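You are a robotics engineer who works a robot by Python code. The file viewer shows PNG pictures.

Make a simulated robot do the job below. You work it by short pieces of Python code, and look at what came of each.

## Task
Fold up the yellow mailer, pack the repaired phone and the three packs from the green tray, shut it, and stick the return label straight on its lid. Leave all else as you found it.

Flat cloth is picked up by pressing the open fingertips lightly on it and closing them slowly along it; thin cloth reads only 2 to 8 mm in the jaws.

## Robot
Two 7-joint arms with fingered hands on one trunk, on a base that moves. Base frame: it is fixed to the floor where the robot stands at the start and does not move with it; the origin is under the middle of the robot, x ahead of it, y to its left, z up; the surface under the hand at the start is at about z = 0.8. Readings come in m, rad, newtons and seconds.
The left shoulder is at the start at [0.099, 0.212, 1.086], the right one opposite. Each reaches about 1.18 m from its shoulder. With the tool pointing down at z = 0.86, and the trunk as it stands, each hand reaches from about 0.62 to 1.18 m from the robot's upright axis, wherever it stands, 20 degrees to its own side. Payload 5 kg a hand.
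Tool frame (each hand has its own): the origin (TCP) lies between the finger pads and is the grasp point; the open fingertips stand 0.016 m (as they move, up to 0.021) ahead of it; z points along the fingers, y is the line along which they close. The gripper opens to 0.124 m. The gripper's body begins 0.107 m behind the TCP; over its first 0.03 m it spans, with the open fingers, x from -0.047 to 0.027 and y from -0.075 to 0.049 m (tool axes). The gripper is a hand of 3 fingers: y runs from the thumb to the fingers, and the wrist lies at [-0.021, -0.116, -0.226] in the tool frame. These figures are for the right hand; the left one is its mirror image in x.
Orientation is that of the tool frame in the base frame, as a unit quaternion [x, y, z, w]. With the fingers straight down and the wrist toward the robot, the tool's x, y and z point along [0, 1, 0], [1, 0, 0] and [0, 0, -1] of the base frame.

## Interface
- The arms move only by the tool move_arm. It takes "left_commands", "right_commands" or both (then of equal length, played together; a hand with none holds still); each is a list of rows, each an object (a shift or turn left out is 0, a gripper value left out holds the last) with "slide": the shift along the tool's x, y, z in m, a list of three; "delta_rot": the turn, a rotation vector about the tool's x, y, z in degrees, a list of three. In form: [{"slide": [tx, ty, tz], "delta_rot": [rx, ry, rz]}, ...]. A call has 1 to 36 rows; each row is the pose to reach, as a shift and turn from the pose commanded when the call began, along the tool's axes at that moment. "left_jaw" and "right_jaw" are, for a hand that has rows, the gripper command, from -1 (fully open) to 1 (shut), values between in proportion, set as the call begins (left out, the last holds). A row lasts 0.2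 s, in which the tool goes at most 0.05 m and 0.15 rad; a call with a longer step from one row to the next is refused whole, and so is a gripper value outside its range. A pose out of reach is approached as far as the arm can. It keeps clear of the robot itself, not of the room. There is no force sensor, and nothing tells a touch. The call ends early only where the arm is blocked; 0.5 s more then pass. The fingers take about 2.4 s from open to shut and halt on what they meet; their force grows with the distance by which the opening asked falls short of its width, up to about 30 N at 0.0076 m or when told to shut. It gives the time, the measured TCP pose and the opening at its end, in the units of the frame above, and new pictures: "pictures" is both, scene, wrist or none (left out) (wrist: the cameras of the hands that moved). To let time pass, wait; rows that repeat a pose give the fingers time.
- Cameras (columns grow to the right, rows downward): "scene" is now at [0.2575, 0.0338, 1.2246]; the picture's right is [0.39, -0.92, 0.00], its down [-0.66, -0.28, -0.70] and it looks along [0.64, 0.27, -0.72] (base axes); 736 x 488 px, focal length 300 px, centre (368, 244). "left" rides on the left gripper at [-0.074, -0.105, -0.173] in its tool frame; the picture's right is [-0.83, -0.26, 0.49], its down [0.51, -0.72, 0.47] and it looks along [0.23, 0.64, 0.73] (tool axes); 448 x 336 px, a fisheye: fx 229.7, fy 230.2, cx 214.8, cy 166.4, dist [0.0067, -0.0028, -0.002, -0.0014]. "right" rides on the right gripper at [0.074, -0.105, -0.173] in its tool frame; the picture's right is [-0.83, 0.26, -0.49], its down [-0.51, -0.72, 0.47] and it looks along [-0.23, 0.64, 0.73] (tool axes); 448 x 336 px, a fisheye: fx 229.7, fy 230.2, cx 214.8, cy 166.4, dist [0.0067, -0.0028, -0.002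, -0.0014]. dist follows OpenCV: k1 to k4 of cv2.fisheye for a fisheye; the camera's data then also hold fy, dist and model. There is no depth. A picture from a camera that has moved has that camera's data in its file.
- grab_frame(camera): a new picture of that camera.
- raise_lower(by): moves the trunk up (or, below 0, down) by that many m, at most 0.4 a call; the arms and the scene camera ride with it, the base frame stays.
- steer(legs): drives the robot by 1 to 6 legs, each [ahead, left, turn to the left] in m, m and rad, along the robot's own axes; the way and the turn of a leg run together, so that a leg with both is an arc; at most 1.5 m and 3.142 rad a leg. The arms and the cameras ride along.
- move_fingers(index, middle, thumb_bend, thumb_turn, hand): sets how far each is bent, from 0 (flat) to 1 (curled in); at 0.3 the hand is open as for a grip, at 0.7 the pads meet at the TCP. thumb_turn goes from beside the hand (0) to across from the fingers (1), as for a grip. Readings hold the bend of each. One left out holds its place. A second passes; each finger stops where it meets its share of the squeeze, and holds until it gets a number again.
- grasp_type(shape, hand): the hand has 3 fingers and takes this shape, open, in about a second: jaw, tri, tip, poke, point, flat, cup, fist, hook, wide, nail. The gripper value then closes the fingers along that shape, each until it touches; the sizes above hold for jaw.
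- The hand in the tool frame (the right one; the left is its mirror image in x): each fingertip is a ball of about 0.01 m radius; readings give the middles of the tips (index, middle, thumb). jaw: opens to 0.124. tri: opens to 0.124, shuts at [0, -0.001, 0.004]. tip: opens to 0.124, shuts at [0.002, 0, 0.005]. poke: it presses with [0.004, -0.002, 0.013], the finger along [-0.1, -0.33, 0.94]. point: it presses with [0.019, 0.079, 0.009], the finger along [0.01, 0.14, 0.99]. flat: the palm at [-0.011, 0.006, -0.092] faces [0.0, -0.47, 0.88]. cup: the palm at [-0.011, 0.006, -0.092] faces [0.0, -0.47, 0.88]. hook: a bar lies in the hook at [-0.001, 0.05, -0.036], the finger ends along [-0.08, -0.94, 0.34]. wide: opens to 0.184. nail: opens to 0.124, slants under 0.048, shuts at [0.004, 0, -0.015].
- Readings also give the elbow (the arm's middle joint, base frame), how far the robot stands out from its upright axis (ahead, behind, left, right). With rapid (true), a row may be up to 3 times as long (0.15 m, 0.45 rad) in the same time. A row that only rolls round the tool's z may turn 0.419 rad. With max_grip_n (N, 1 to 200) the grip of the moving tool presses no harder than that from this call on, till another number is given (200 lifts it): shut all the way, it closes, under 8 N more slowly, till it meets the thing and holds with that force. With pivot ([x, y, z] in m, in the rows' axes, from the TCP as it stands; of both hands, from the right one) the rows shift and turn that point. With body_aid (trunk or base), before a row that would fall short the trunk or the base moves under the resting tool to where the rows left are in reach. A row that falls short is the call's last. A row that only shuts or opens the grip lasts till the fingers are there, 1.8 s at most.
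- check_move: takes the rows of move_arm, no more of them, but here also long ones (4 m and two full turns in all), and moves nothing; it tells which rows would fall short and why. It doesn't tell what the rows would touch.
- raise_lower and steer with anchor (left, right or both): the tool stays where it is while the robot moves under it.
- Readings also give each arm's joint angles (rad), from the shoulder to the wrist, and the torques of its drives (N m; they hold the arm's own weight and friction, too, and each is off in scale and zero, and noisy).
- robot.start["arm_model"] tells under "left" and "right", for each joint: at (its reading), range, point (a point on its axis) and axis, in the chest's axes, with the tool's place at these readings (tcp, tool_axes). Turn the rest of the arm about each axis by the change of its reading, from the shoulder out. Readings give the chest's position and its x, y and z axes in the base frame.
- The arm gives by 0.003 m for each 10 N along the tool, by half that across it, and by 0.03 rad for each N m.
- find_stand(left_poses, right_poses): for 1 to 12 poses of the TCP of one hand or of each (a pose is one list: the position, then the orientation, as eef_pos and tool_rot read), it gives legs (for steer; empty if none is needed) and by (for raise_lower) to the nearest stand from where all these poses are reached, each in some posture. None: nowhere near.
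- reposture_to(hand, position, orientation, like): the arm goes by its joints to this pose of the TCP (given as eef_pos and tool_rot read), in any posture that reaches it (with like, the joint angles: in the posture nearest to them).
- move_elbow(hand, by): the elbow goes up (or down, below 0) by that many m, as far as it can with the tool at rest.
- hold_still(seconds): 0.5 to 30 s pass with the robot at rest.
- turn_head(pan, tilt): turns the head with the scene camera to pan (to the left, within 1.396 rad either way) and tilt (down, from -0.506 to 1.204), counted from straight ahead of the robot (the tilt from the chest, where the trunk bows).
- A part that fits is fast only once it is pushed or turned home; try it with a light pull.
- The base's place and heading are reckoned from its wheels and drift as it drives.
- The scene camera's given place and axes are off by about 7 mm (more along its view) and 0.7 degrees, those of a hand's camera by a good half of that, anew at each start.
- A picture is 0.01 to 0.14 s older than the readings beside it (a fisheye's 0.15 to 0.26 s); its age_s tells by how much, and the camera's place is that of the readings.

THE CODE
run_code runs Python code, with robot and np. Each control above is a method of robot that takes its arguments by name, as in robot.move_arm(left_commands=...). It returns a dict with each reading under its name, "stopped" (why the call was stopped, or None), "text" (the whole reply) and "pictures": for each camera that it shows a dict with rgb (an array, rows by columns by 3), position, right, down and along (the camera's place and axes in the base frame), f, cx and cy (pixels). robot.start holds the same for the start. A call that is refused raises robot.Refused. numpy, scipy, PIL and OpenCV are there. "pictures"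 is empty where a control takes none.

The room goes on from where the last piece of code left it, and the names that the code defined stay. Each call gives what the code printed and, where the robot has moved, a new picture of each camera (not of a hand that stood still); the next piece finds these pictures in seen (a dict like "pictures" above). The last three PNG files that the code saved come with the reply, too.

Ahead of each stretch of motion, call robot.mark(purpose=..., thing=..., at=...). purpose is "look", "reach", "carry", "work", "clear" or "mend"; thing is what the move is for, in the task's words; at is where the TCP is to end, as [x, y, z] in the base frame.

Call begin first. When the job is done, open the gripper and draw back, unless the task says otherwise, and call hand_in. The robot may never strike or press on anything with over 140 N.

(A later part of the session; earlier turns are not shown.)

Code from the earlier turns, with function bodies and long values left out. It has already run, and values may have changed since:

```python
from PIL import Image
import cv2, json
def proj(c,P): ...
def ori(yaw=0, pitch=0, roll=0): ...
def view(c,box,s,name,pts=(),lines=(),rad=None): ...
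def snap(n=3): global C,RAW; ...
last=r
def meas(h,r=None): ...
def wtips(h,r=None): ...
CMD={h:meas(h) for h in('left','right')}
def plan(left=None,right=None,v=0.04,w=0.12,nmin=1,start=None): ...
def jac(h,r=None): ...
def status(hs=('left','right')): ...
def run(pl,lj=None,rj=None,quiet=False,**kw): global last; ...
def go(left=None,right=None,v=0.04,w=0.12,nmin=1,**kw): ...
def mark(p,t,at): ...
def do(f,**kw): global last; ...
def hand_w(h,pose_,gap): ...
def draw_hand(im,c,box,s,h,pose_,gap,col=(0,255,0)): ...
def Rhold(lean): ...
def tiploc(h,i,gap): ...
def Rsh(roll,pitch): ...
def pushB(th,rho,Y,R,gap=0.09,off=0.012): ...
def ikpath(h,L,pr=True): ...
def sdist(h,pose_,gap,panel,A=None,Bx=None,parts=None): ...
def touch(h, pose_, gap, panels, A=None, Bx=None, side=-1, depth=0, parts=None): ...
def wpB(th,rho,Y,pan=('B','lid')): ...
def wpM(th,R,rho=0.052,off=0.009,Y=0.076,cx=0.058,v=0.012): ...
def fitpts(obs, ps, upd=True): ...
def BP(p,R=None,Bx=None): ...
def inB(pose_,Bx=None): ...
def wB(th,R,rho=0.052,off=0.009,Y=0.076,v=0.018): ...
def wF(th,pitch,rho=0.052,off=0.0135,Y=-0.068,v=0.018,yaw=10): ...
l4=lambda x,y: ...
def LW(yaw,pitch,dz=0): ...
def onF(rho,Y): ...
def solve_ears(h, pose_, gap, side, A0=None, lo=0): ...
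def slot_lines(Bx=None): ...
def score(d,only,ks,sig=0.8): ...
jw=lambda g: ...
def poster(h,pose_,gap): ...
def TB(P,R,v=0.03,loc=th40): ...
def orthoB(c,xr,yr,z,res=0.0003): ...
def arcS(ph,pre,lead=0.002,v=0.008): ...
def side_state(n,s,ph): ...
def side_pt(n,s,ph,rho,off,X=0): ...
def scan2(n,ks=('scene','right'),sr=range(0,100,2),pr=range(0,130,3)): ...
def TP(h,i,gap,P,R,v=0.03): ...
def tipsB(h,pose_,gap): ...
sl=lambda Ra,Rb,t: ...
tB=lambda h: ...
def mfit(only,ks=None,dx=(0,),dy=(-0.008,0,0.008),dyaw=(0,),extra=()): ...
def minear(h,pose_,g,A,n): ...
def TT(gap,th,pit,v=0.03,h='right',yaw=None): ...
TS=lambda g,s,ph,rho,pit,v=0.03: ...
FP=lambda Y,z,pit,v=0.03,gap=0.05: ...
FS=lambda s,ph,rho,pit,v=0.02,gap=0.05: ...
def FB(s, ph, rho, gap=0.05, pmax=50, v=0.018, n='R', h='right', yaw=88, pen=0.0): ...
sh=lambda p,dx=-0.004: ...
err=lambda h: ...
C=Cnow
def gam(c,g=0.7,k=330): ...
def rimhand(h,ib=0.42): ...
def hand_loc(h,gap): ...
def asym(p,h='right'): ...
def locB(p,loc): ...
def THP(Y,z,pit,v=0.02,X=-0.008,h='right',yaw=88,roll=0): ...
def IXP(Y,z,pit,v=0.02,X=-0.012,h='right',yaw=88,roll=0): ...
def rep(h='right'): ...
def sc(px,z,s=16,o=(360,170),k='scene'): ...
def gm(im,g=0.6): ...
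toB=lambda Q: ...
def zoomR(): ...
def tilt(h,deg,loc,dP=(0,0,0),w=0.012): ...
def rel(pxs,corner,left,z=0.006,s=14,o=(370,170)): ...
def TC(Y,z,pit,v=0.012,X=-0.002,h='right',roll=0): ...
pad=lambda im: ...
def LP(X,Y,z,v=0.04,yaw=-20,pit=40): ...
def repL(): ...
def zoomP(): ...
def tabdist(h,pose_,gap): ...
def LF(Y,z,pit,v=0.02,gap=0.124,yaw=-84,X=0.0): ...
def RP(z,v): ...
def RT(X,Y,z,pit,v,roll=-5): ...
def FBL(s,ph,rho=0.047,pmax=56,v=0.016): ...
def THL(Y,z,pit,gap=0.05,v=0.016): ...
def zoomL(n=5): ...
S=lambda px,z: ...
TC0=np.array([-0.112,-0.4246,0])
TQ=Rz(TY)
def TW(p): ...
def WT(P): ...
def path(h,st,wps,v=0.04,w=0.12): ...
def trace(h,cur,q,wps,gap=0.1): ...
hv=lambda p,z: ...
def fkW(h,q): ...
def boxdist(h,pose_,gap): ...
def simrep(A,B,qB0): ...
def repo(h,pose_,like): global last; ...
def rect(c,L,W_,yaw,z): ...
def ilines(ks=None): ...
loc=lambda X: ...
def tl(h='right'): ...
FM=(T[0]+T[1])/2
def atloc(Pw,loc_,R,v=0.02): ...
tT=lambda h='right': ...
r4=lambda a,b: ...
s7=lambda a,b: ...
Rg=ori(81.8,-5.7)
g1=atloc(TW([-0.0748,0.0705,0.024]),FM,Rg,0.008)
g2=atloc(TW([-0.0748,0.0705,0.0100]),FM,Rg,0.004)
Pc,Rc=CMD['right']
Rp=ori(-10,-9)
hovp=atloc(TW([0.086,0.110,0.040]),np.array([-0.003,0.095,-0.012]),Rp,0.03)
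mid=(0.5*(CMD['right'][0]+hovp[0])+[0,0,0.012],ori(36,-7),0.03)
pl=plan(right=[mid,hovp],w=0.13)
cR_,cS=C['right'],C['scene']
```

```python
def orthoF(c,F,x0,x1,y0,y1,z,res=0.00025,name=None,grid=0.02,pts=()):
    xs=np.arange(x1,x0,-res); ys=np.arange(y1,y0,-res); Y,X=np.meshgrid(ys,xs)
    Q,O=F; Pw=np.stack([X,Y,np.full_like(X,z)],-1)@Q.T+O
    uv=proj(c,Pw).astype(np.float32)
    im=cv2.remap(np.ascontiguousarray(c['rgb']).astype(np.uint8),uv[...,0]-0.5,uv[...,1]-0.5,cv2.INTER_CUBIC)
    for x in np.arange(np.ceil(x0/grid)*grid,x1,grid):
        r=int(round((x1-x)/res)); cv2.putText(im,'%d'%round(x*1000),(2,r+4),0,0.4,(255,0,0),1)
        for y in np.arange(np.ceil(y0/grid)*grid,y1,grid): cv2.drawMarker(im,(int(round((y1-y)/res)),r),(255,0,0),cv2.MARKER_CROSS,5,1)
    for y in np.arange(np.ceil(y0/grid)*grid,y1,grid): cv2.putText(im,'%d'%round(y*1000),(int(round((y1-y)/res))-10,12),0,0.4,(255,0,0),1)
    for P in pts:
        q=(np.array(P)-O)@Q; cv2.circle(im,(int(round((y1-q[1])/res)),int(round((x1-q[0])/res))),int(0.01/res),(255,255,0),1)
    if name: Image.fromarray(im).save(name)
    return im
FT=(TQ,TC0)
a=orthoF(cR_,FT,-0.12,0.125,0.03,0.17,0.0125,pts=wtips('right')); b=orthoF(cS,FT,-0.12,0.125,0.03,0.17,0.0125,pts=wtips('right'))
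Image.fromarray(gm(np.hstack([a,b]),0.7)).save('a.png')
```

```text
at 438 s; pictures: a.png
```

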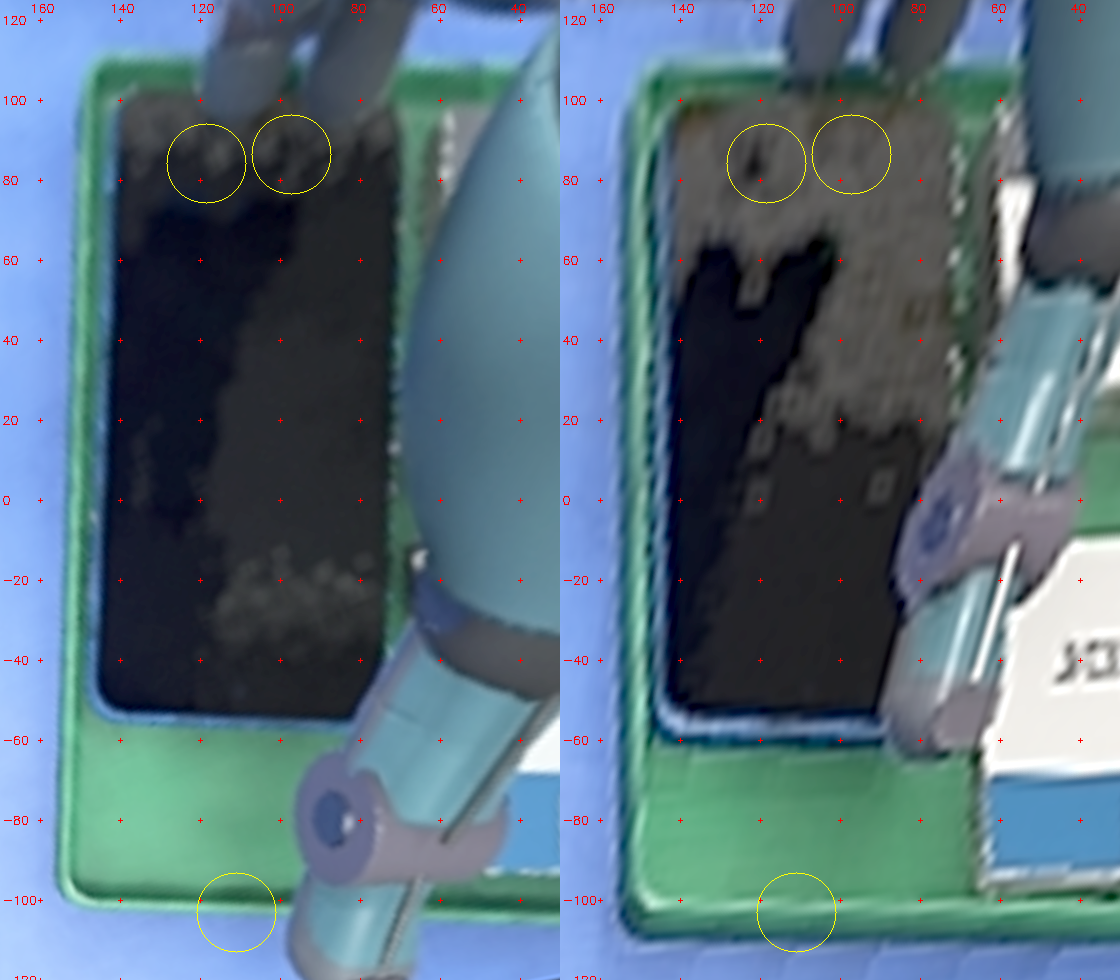

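```python
T=tl(); FMp=(T[0]+T[1])/2; Rp=ori(-11,-9)
d=lambda u,z,v=0.005,vv=0.1085: atloc(TW([u,vv,z]),FMp,Rp,v)
mark('work','repaired phone (slide it clear of the rim)',d(0.0675,0.021)[0])
go(right=[d(0.087,0.028,0.008),d(0.087,0.0212,0.004)],quiet=True); print(tT(),(err('right')*1000).round(1))
go(right=[d(0.0675,0.0212,0.005)],quiet=True); print(tT(),(err('right')*1000).round(1))
go(right=[d(0.0675,0.030,0.006),d(0.093,0.033,0.014)],quiet=True)
do('move_fingers',thumb_bend=0.155,thumb_turn=0.99,hand='right'); print(tl().tolist(),tT(),last['right_bend'])
snap(6); cR_,cS=C['right'],C['scene']
a=orthoF(cR_,FT,-0.12,0.125,0.03,0.17,0.0125,pts=wtips('right')); b=orthoF(cS,FT,-0.12,0.125,0.03,0.17,0.0125,pts=wtips('right'))
Image.fromarray(gm(np.hstack([a,b]),0.7)).save('a.png')
```

```text
[[0.0872, 0.1195, 0.0252], [0.089, 0.0981, 0.0237], [-0.1004, 0.1143, 0.0538]] [ 1.  -0.2  2.3]
[[0.067, 0.1191, 0.023], [0.0681, 0.0962, 0.0232], [-0.1206, 0.1139, 0.051]] [ 0.3 -0.5 -0.2]
[[0.0076, 0.0934, -0.012], [-0.0175, 0.0938, -0.0124], [0.0042, -0.0869, -0.0045]] [[0.0934, 0.1199, 0.0339], [0.0936, 0.0948, 0.0343], [-0.0859, 0.1184, 0.0542]] [0.19, 0.2, 0.17, 0.97]
at 443 s; pictures: scene, right, a.png
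```

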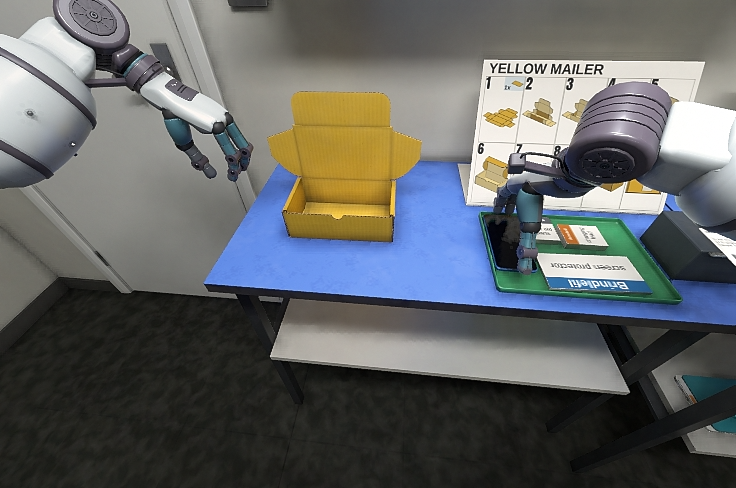

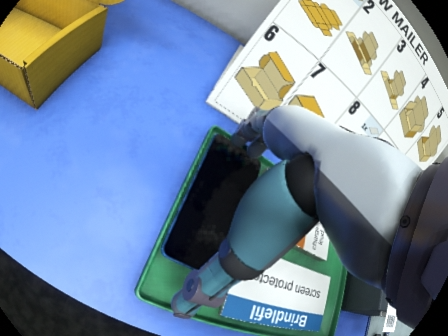

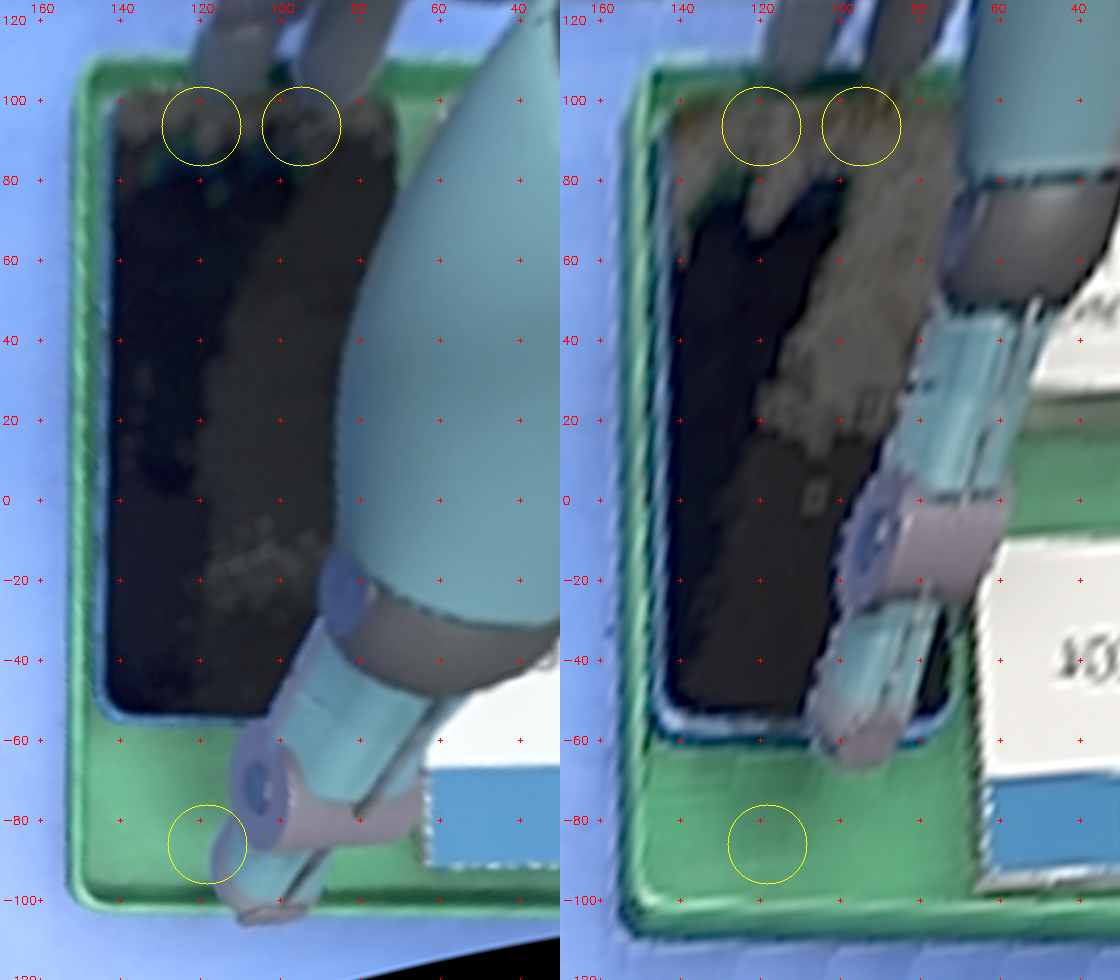

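```python
T=tl(); FMp=(T[0]+T[1])/2
mark('work','repaired phone (slide it clear of the rim)',d(0.071,0.0175)[0])
go(right=[d(0.0915,0.0175,0.005)],quiet=True); do('hold_still',seconds=0.5); print(tT(),(err('right')*1000).round(1))
go(right=[d(0.0715,0.0175,0.005)],quiet=True); print(tT(),(err('right')*1000).round(1))
snap(6); cR_,cS=C['right'],C['scene']
def otray(v0=0.03,v1=0.17,z=0.0125,res=0.00025):
    snap(6); a=orthoF(C['right'],FT,-0.12,0.125,v0,v1,z,res,pts=wtips('right')); b=orthoF(C['scene'],FT,-0.12,0.125,v0,v1,z,res,pts=wtips('right'))
    Image.fromarray(gm(np.hstack([a,b]),0.7)).save('a.png')
otray()
```

```text
[[0.0919, 0.1215, 0.0236], [0.0933, 0.0971, 0.0238], [-0.0879, 0.1198, 0.0401]] [0.5 0.4 4.1]
[[0.0726, 0.1209, 0.0208], [0.0787, 0.0972, 0.0216], [-0.1076, 0.1195, 0.0367]] [ 1.  -0.5  1.2]
at 446 s; pictures: scene, right, a.png
```

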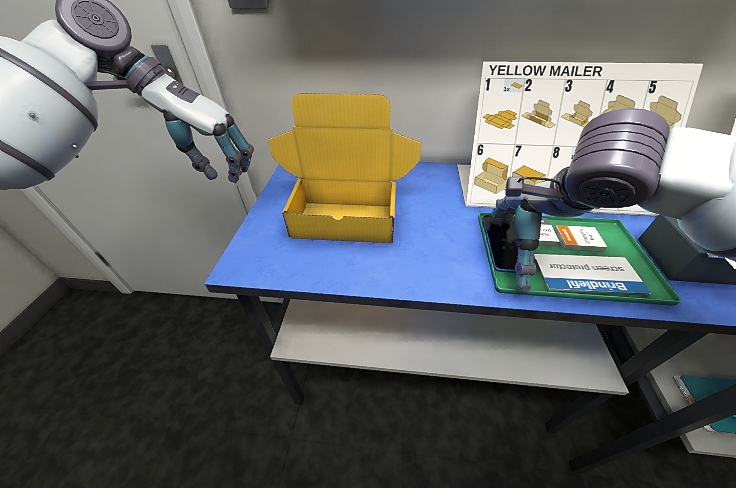

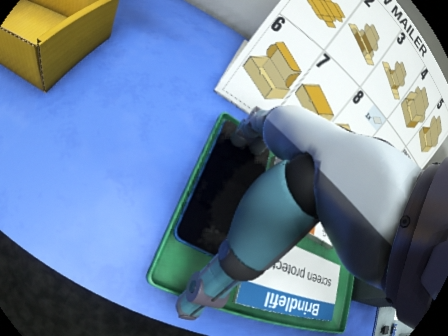

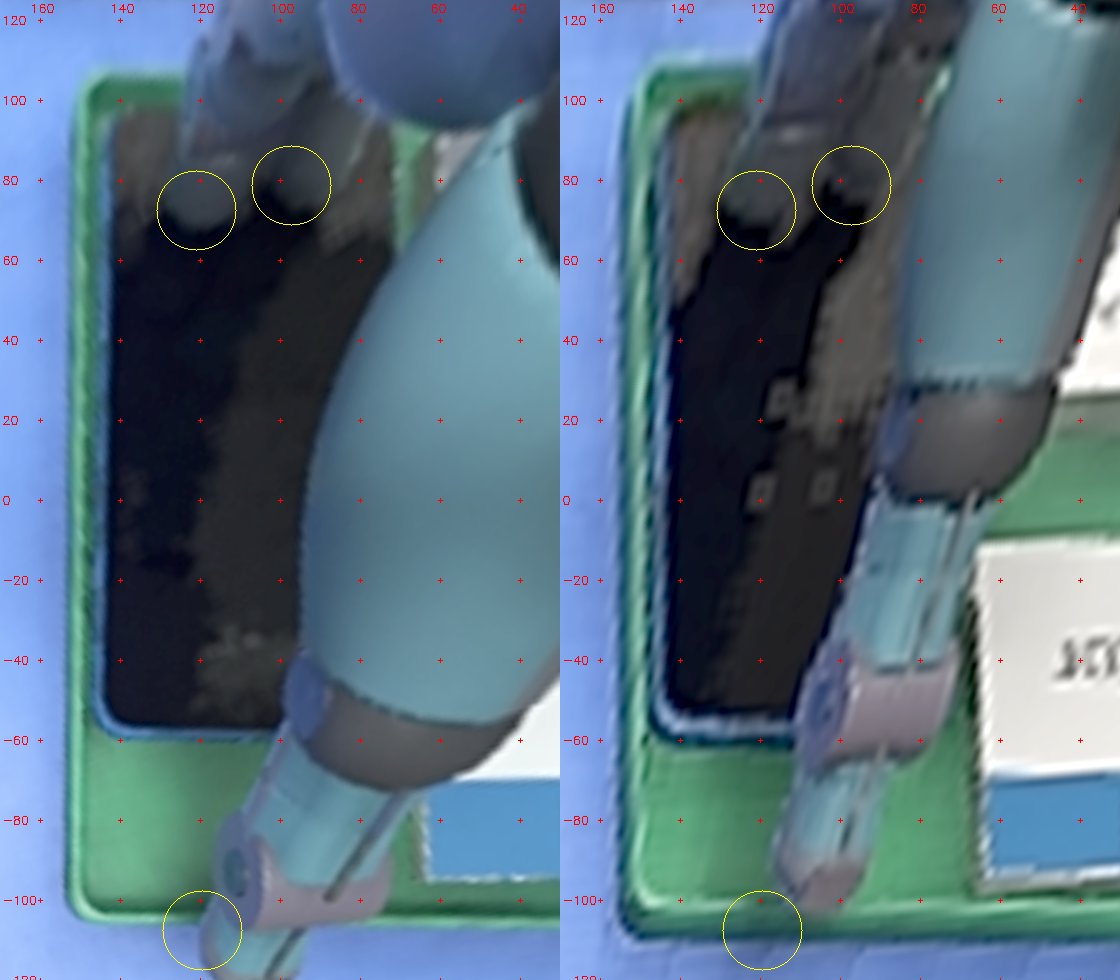

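```python
status(['right'])
tauH=[27.64, 6.21, 17.24, 0.77, -0.88, 0.54, -0.11]
def forceat(h,tau0,Pw,r=None):
    r=r or last; J=jac(h,r); d=np.array(r[h+'_joint torques'])-np.array(tau0); rr=Pw-meas(h)[0]
    Jp=J[:3]+np.cross(J[3:].T,rr).T
    Wt=np.array([1/1.5,1/1.,1/1.,1/.7,1/.25,1/.25,1/.15])
    return (-np.linalg.lstsq(Jp.T*Wt[:,None],d*Wt,rcond=None)[0]).round(1)
print(forceat('right',tauH,wtips('right')[:2].mean(0)))
view(C['right'],(205,95,285,175),12,'a.png',pts=wtips('right'))
```

```text
right tcp [-0.1131 -0.3081  0.0213] err mm [ 1.  -0.5  1.2] rot err deg [-0.3 -1.4  0.1] gap 0.1671 bend [0.19, 0.17, 0.22, 0.96]
   tips [[-0.0192, -0.3184, 0.0208], [-0.0173, -0.3429, 0.0216], [-0.1967, -0.2879, 0.0367]] q [ 1.93  1.26 -1.34  2.26  1.01 -1.41  1.22] tau [21.73, 6.64, 13.61, 2.11, 0.74, -0.19, -0.02] elbow [-0.47 -0.67  0.25]
[ 3.8 -0.2  5.2]
at 446 s; pictures: a.png
```

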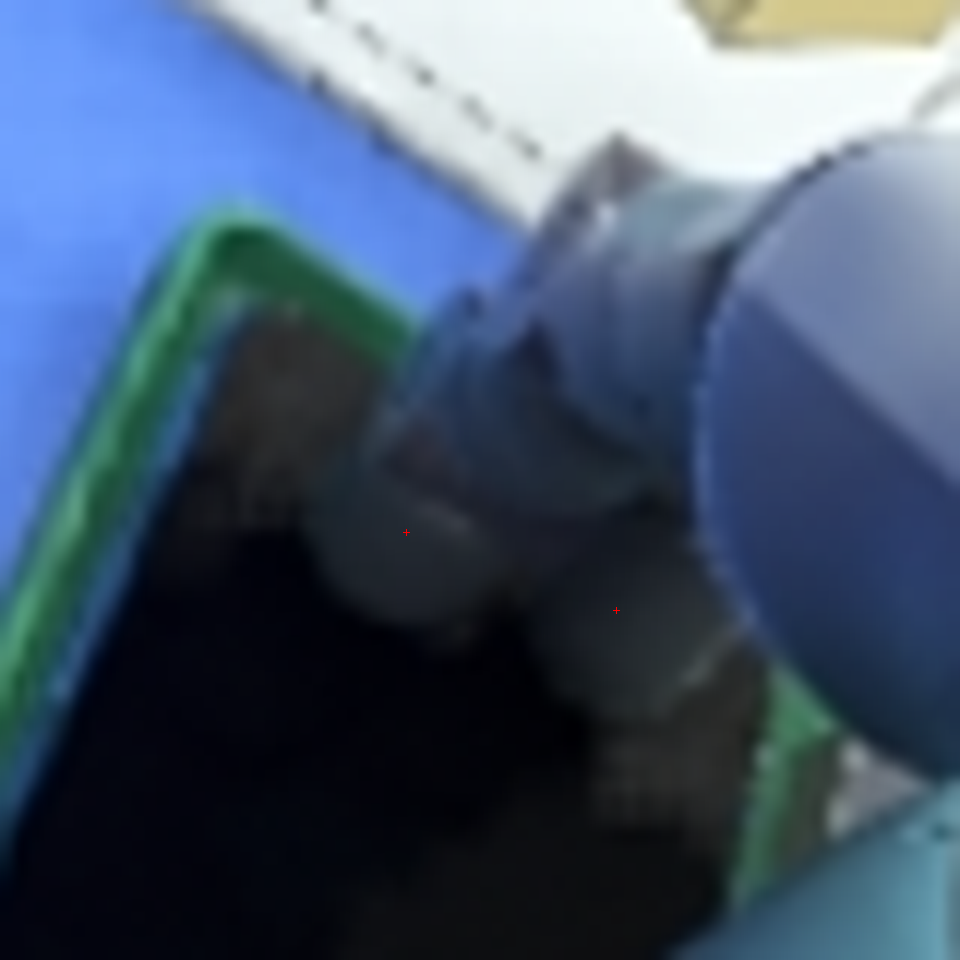

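```python
mark('mend','repaired phone (hook its far edge and slide it)',d(0.083,0.017)[0])
go(right=[d(0.073,0.029,0.006),d(0.1035,0.029,0.012),d(0.1035,0.0168,0.005)],quiet=True,max_grip_n=200); do('hold_still',seconds=0.5); print(tT(),(err('right')*1000).round(1),forceat('right',tauH,wtips('right')[:2].mean(0)))
go(right=[d(0.0945,0.0160,0.003)],quiet=True); print(tT(),(err('right')*1000).round(1),forceat('right',tauH,wtips('right')[:2].mean(0)))
otray(); view(C['right'],(205,95,285,175),12,'b.png',pts=wtips('right'))
```

```text
[[0.1059, 0.1224, 0.022], [0.1051, 0.0985, 0.022], [-0.0739, 0.1207, 0.0378]] [2.7 1.1 3.3] [-1.   0.4  4.5]
[[0.0986, 0.1224, 0.0224], [0.0995, 0.0986, 0.0205], [-0.0848, 0.1205, 0.0369]] [1.8 1.  2.8] [ 3.6 -0.3  5.2]
at 450 s; pictures: scene, right, a.png, b.png
```

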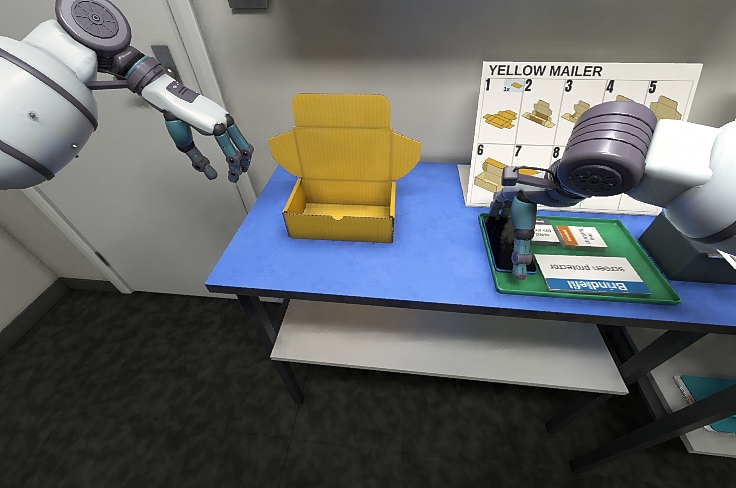

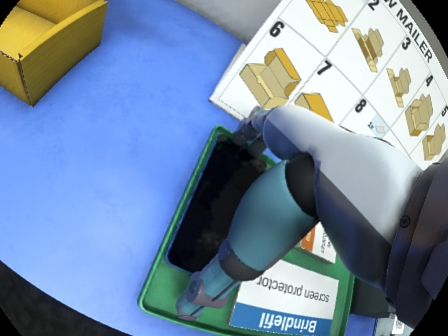

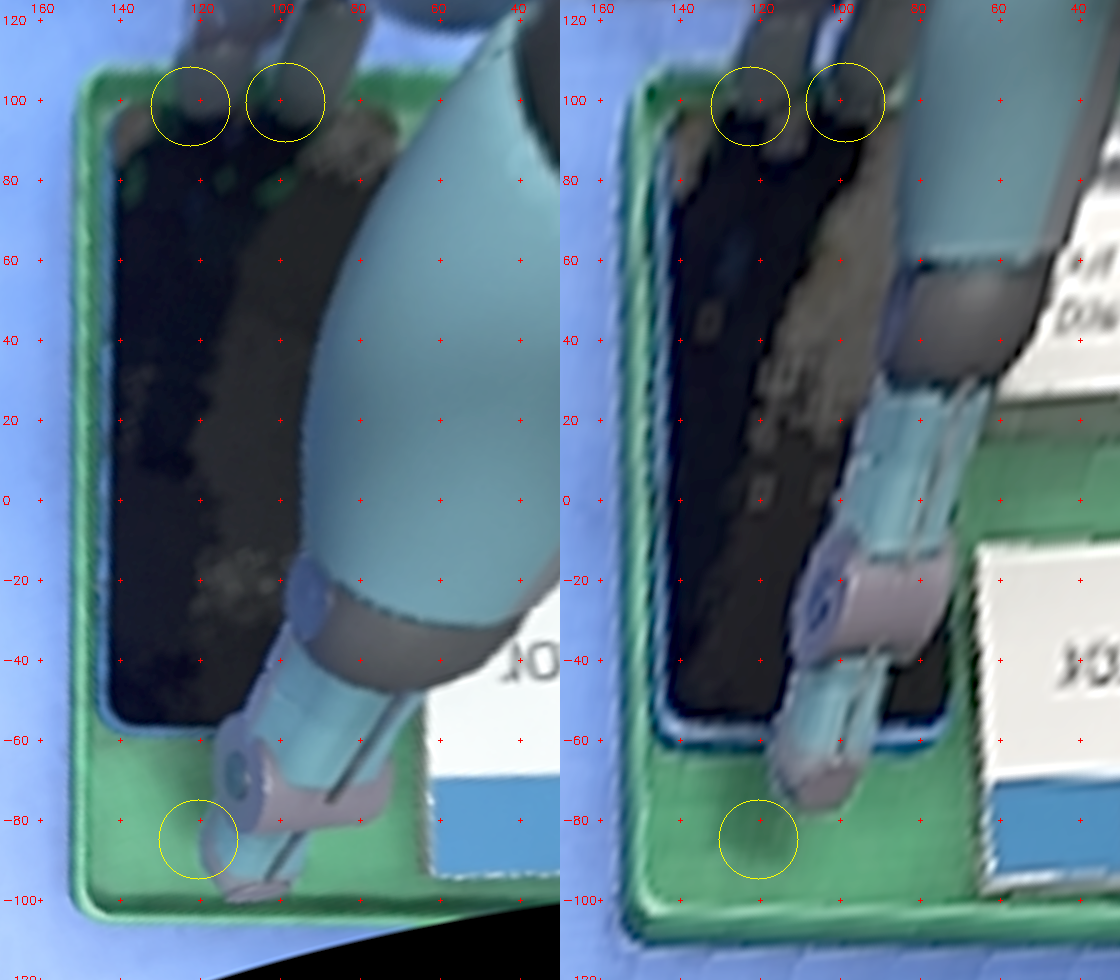

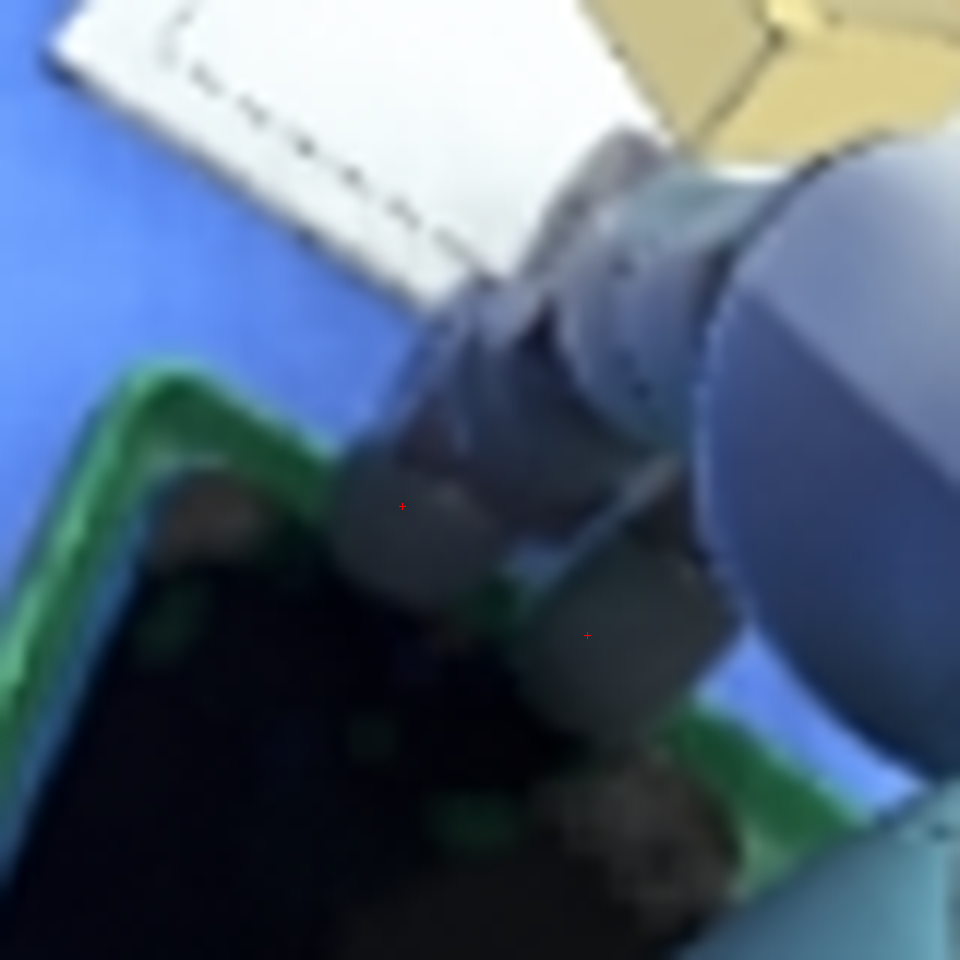

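```python
go(right=[d(0.0795,0.0145,0.003)],quiet=True); print(tT(),(err('right')*1000).round(1),forceat('right',tauH,wtips('right')[:2].mean(0)))
otray()
```

```text
[[0.0833, 0.1224, 0.0206], [0.0855, 0.0984, 0.0208], [-0.0997, 0.1194, 0.0354]] [ 1.8 -0.1  2.8] [4.5 0.3 5.9]
at 451 s; pictures: scene, right, a.png
```

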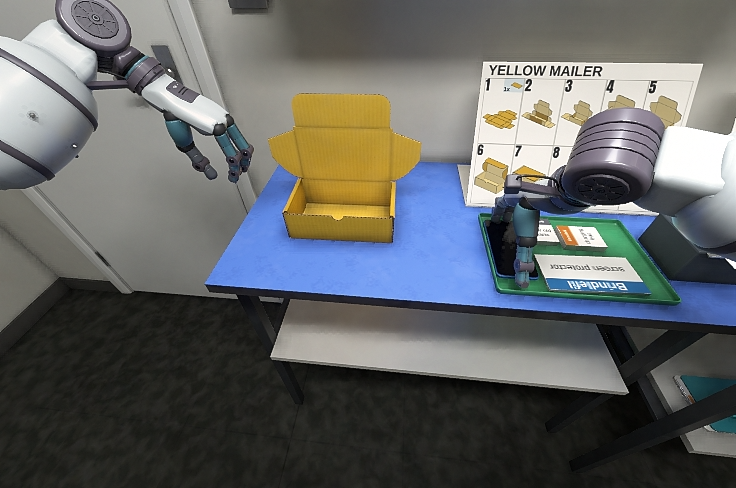

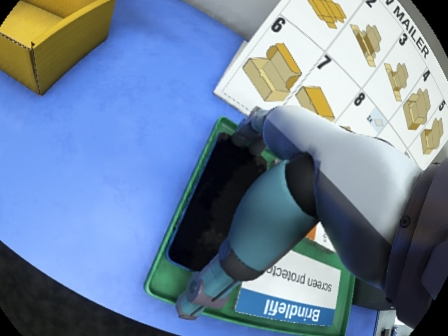

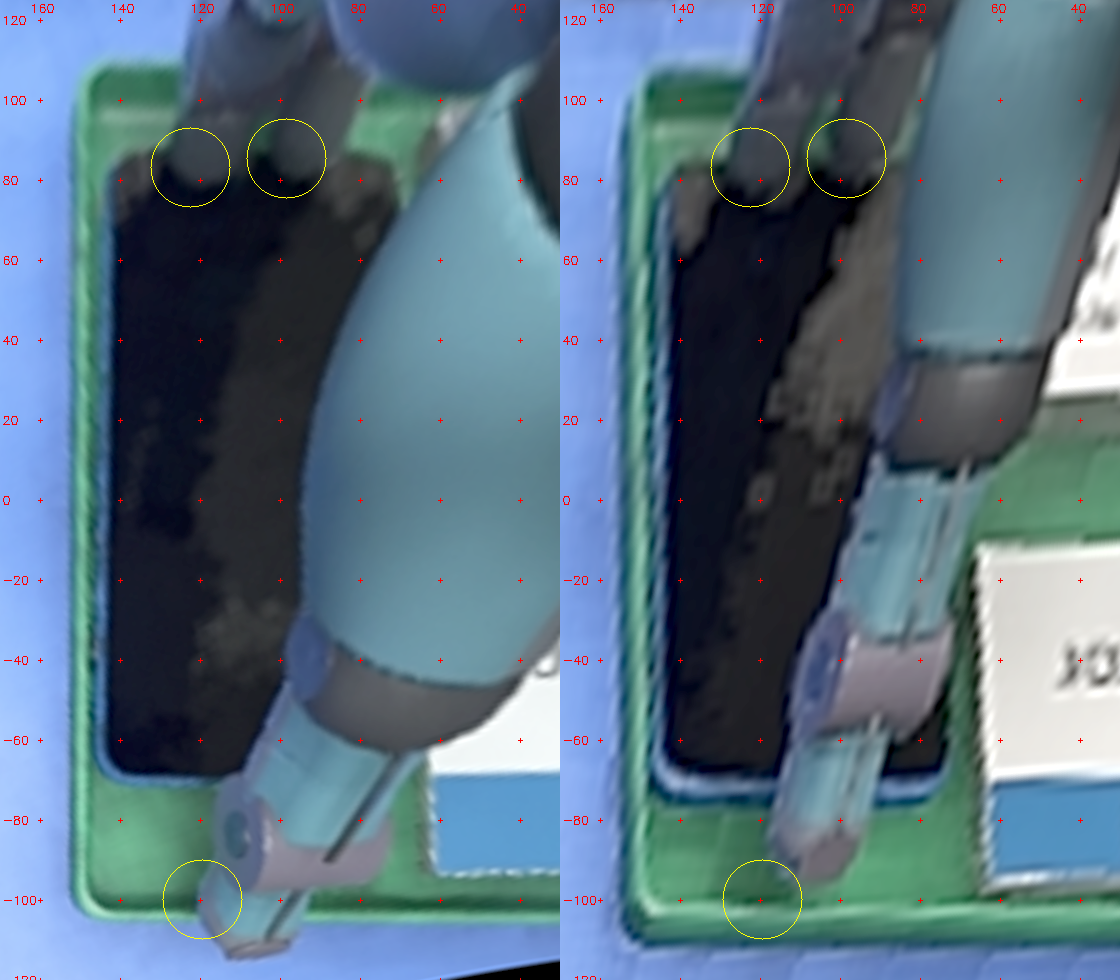

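```python
Rq=ori(-9.3,-4.4)
e=lambda u,z,v=0.005: atloc(TW([u,0.1085,z]),FMp,Rq,v)
mark('reach','repaired phone',e(0.094,0.0125)[0])
go(right=[d(0.0768,0.0145,0.003),d(0.0768,0.0145,0.003),d(0.0785,0.026,0.005),e(0.0938,0.027,0.008),e(0.0938,0.0125,0.004)],quiet=True,max_grip_n=18,w=0.05); do('hold_still',seconds=0.5)
print(tT(),(err('right')*1000).round(1),tl().tolist())
otray()
```

```text
[[0.0944, 0.1214, 0.0153], [0.0958, 0.0972, 0.013], [-0.0861, 0.1122, 0.0175]] [ 0.5 -0.6  0.5] [[0.0084, 0.0938, -0.0133], [-0.0158, 0.0949, -0.0111], [0.0021, -0.0866, -0.004]]
at 454 s; pictures: scene, right, a.png
```

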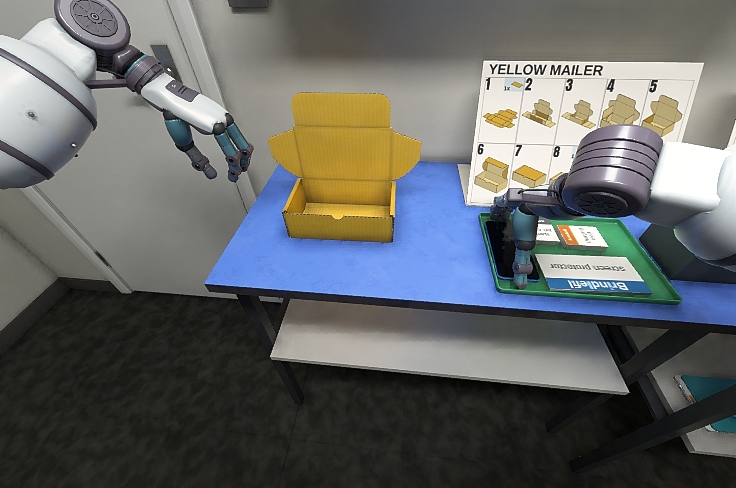

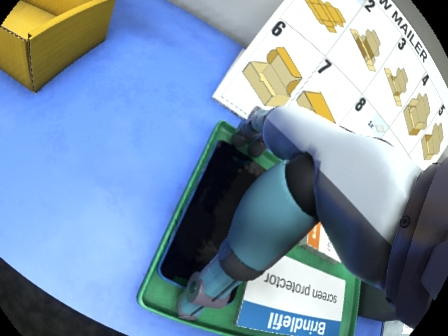

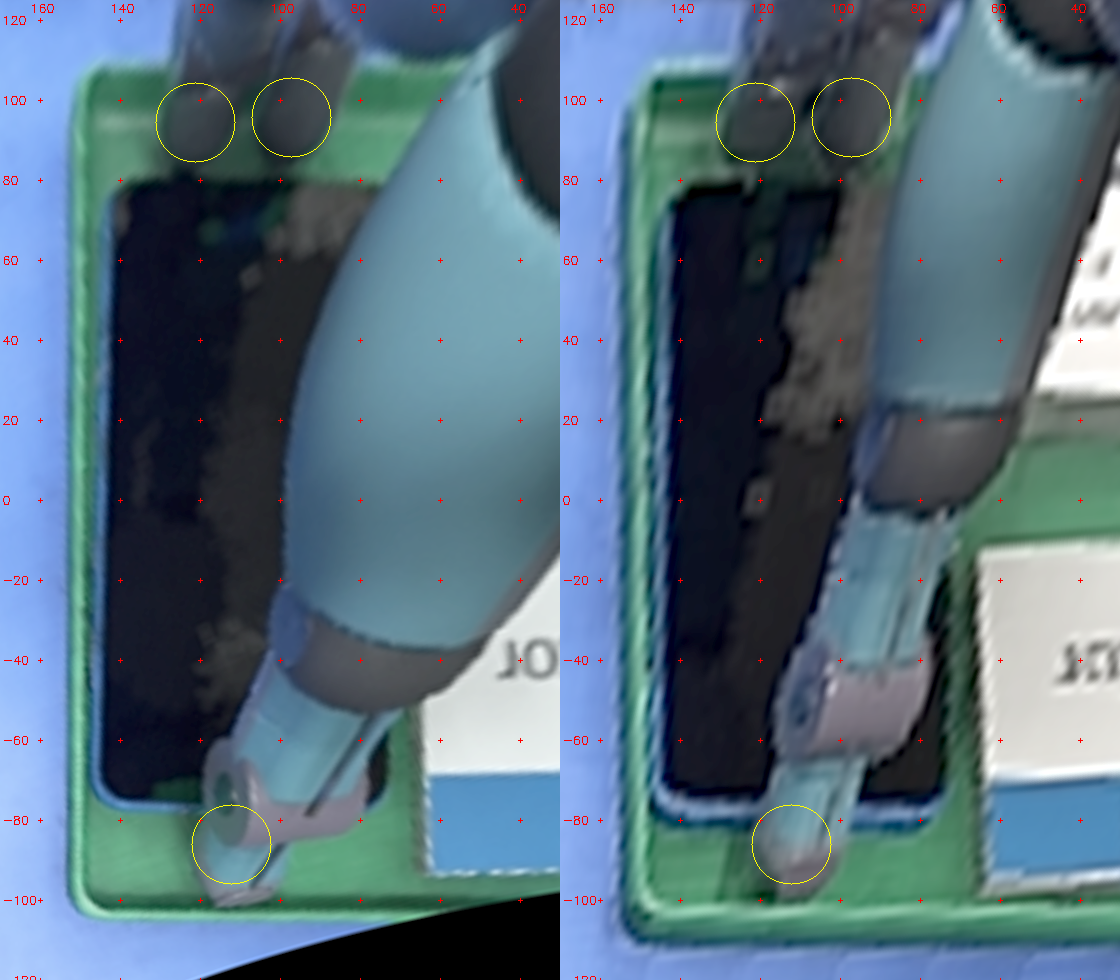

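```python
mark('work','repaired phone (grip)',e(0.094,0.0115)[0])
go(right=[e(0.0935,0.0112,0.004)],quiet=True)
do('move_fingers',thumb_bend=0.32,thumb_turn=1.0,hand='right'); print(tT(),(err('right')*1000).round(1),last['right_bend'])
do('hold_still',seconds=0.5); print(tT(),(err('right')*1000).round(1),last['right_bend'],tl().tolist())
Pc,Rc=CMD['right']
mark('carry','repaired phone',BP([0,0,0.02])[0])
go(right=[(Pc+[0,0,0.008],Rc,0.003),(Pc+[0,0,0.02],Rc,0.005)],quiet=True); do('hold_still',seconds=0.5); print(tT(),(err('right')*1000).round(1),last['right_bend'],tl().tolist())
snap(4); view(C['right'],(130,90,300,336),4,'a.png',pts=wtips('right')); view(C['scene'],(470,190,590,305),9,'b.png',pts=wtips('right'))
```

```text
[[0.0978, 0.1217, 0.0156], [0.0987, 0.0979, 0.0145], [-0.0775, 0.1132, 0.0143]] [ 0.3 -0.2  3. ] [0.17, 0.18, 0.17, 0.99]
[[0.098, 0.1217, 0.0157], [0.0976, 0.0973, 0.0147], [-0.0769, 0.1149, 0.0141]] [ 0.5 -0.2  2.9] [0.17, 0.18, 0.12, 0.98] [[0.0081, 0.0977, -0.0137], [-0.0163, 0.097, -0.0127], [0.0044, -0.0767, 0.0006]]
[[0.0923, 0.1204, 0.0288], [0.0931, 0.0963, 0.0289], [-0.0646, 0.1171, 0.0255]] [-0.5 -1.3 -0.9] [0.2, 0.2, 0.16, 0.97] [[0.0084, 0.093, -0.0108], [-0.0157, 0.0934, -0.011], [0.0074, -0.0632, 0.0048]]
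at 458 s; pictures: scene, right, a.png, b.png
```

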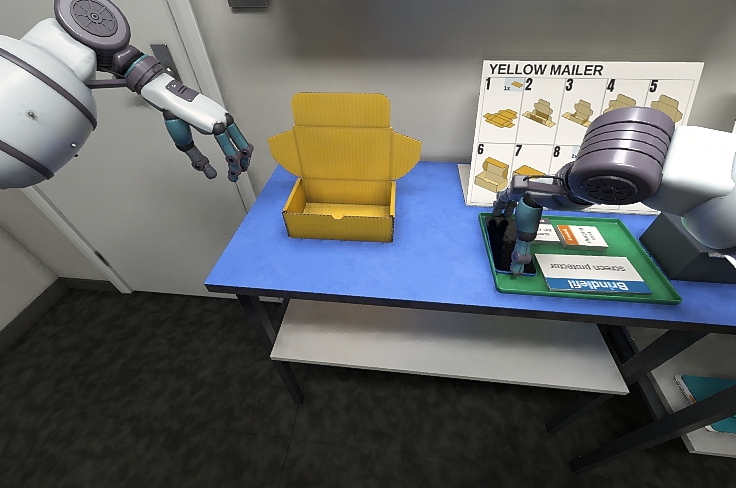

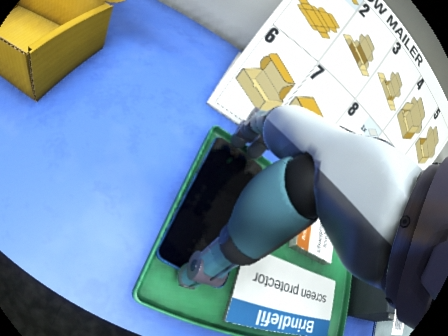

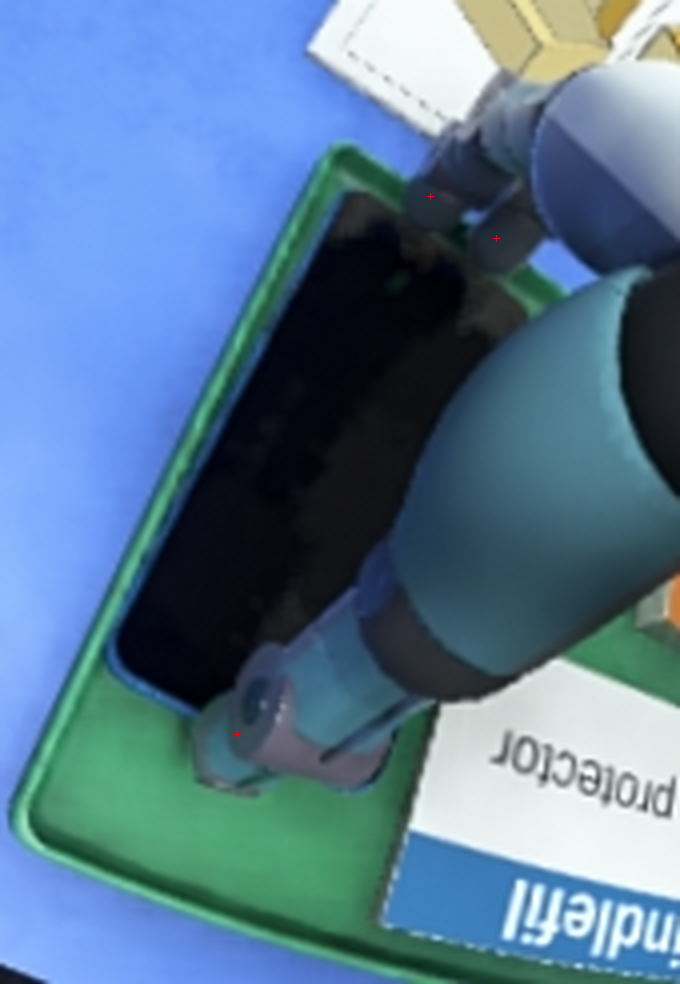

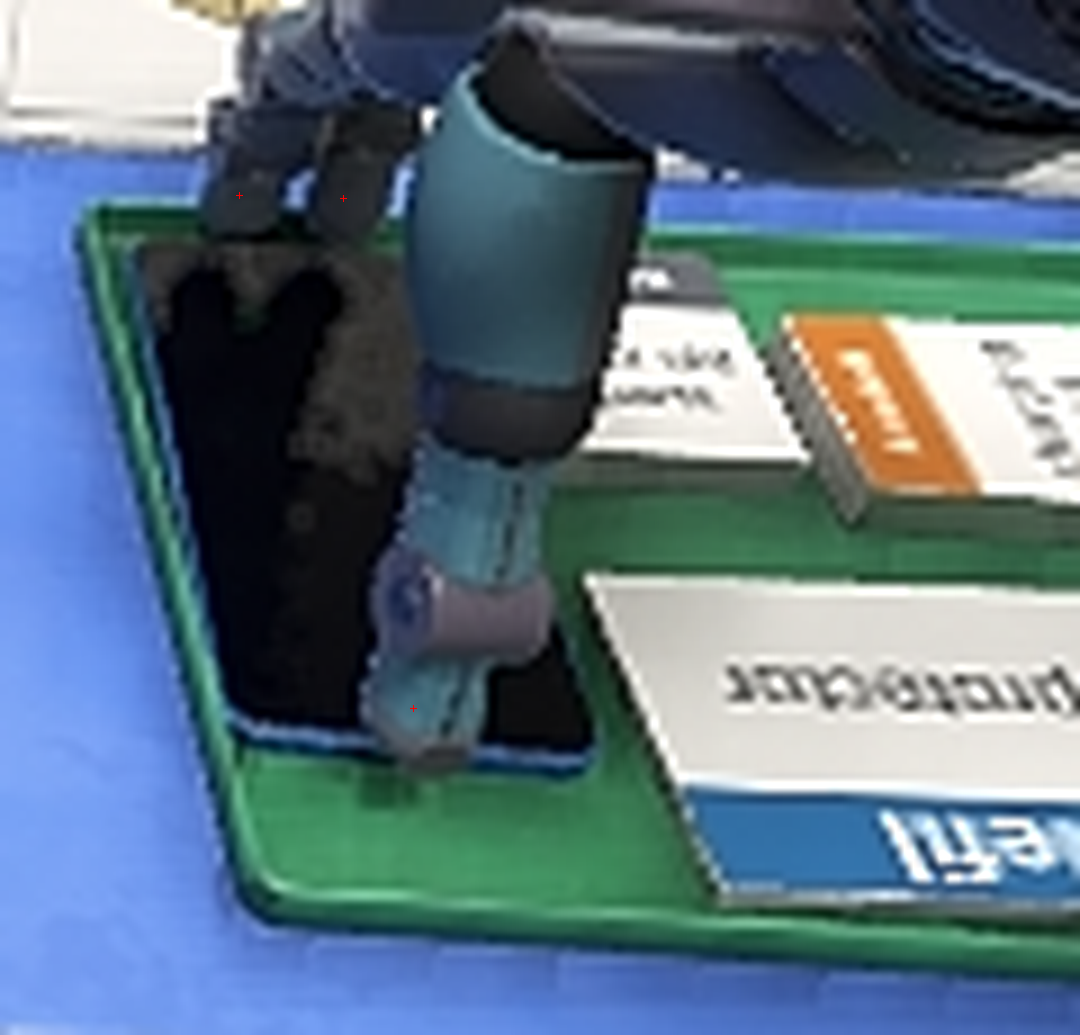

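```python
Ro=ori(-10.5,0)
ho=(TW([0.0425,-0.036,0.046]),Ro)
pl=plan(right=[(CMD['right'][0]+[0,0,0.018],CMD['right'][1],0.012),(*ho,0.022)],w=0.08); print(len(pl['right']),[poster('right',p,0.1) for p in pl['right'][::3]])
mark('reach','orange pack',TW([0.0425,-0.036,0.02]))
run(pl,rj=jw(0.068),max_grip_n=15,quiet=True); do('hold_still',seconds=0.6)
print(tl().tolist(),tT(),last['right_finger_gap'],last['right_shape'])
otray(-0.16,0.07,0.018,0.0003)
view(C['scene'],(480,190,700,320),7,'b.png',pts=wtips('right'))
```

```text
9 [('md3', 0.081), ('md3', 0.073), ('md3', 0.059)]
[[0.0081, 0.0438, 0.0057], [-0.0158, 0.0444, 0.005], [-0.0004, -0.0441, 0.0038]] [[0.0859, -0.0292, 0.038], [0.0864, -0.0531, 0.0387], [-0.002, -0.0371, 0.0399]] 0.0686 wide
at 461 s; pictures: scene, right, a.png, b.png
```

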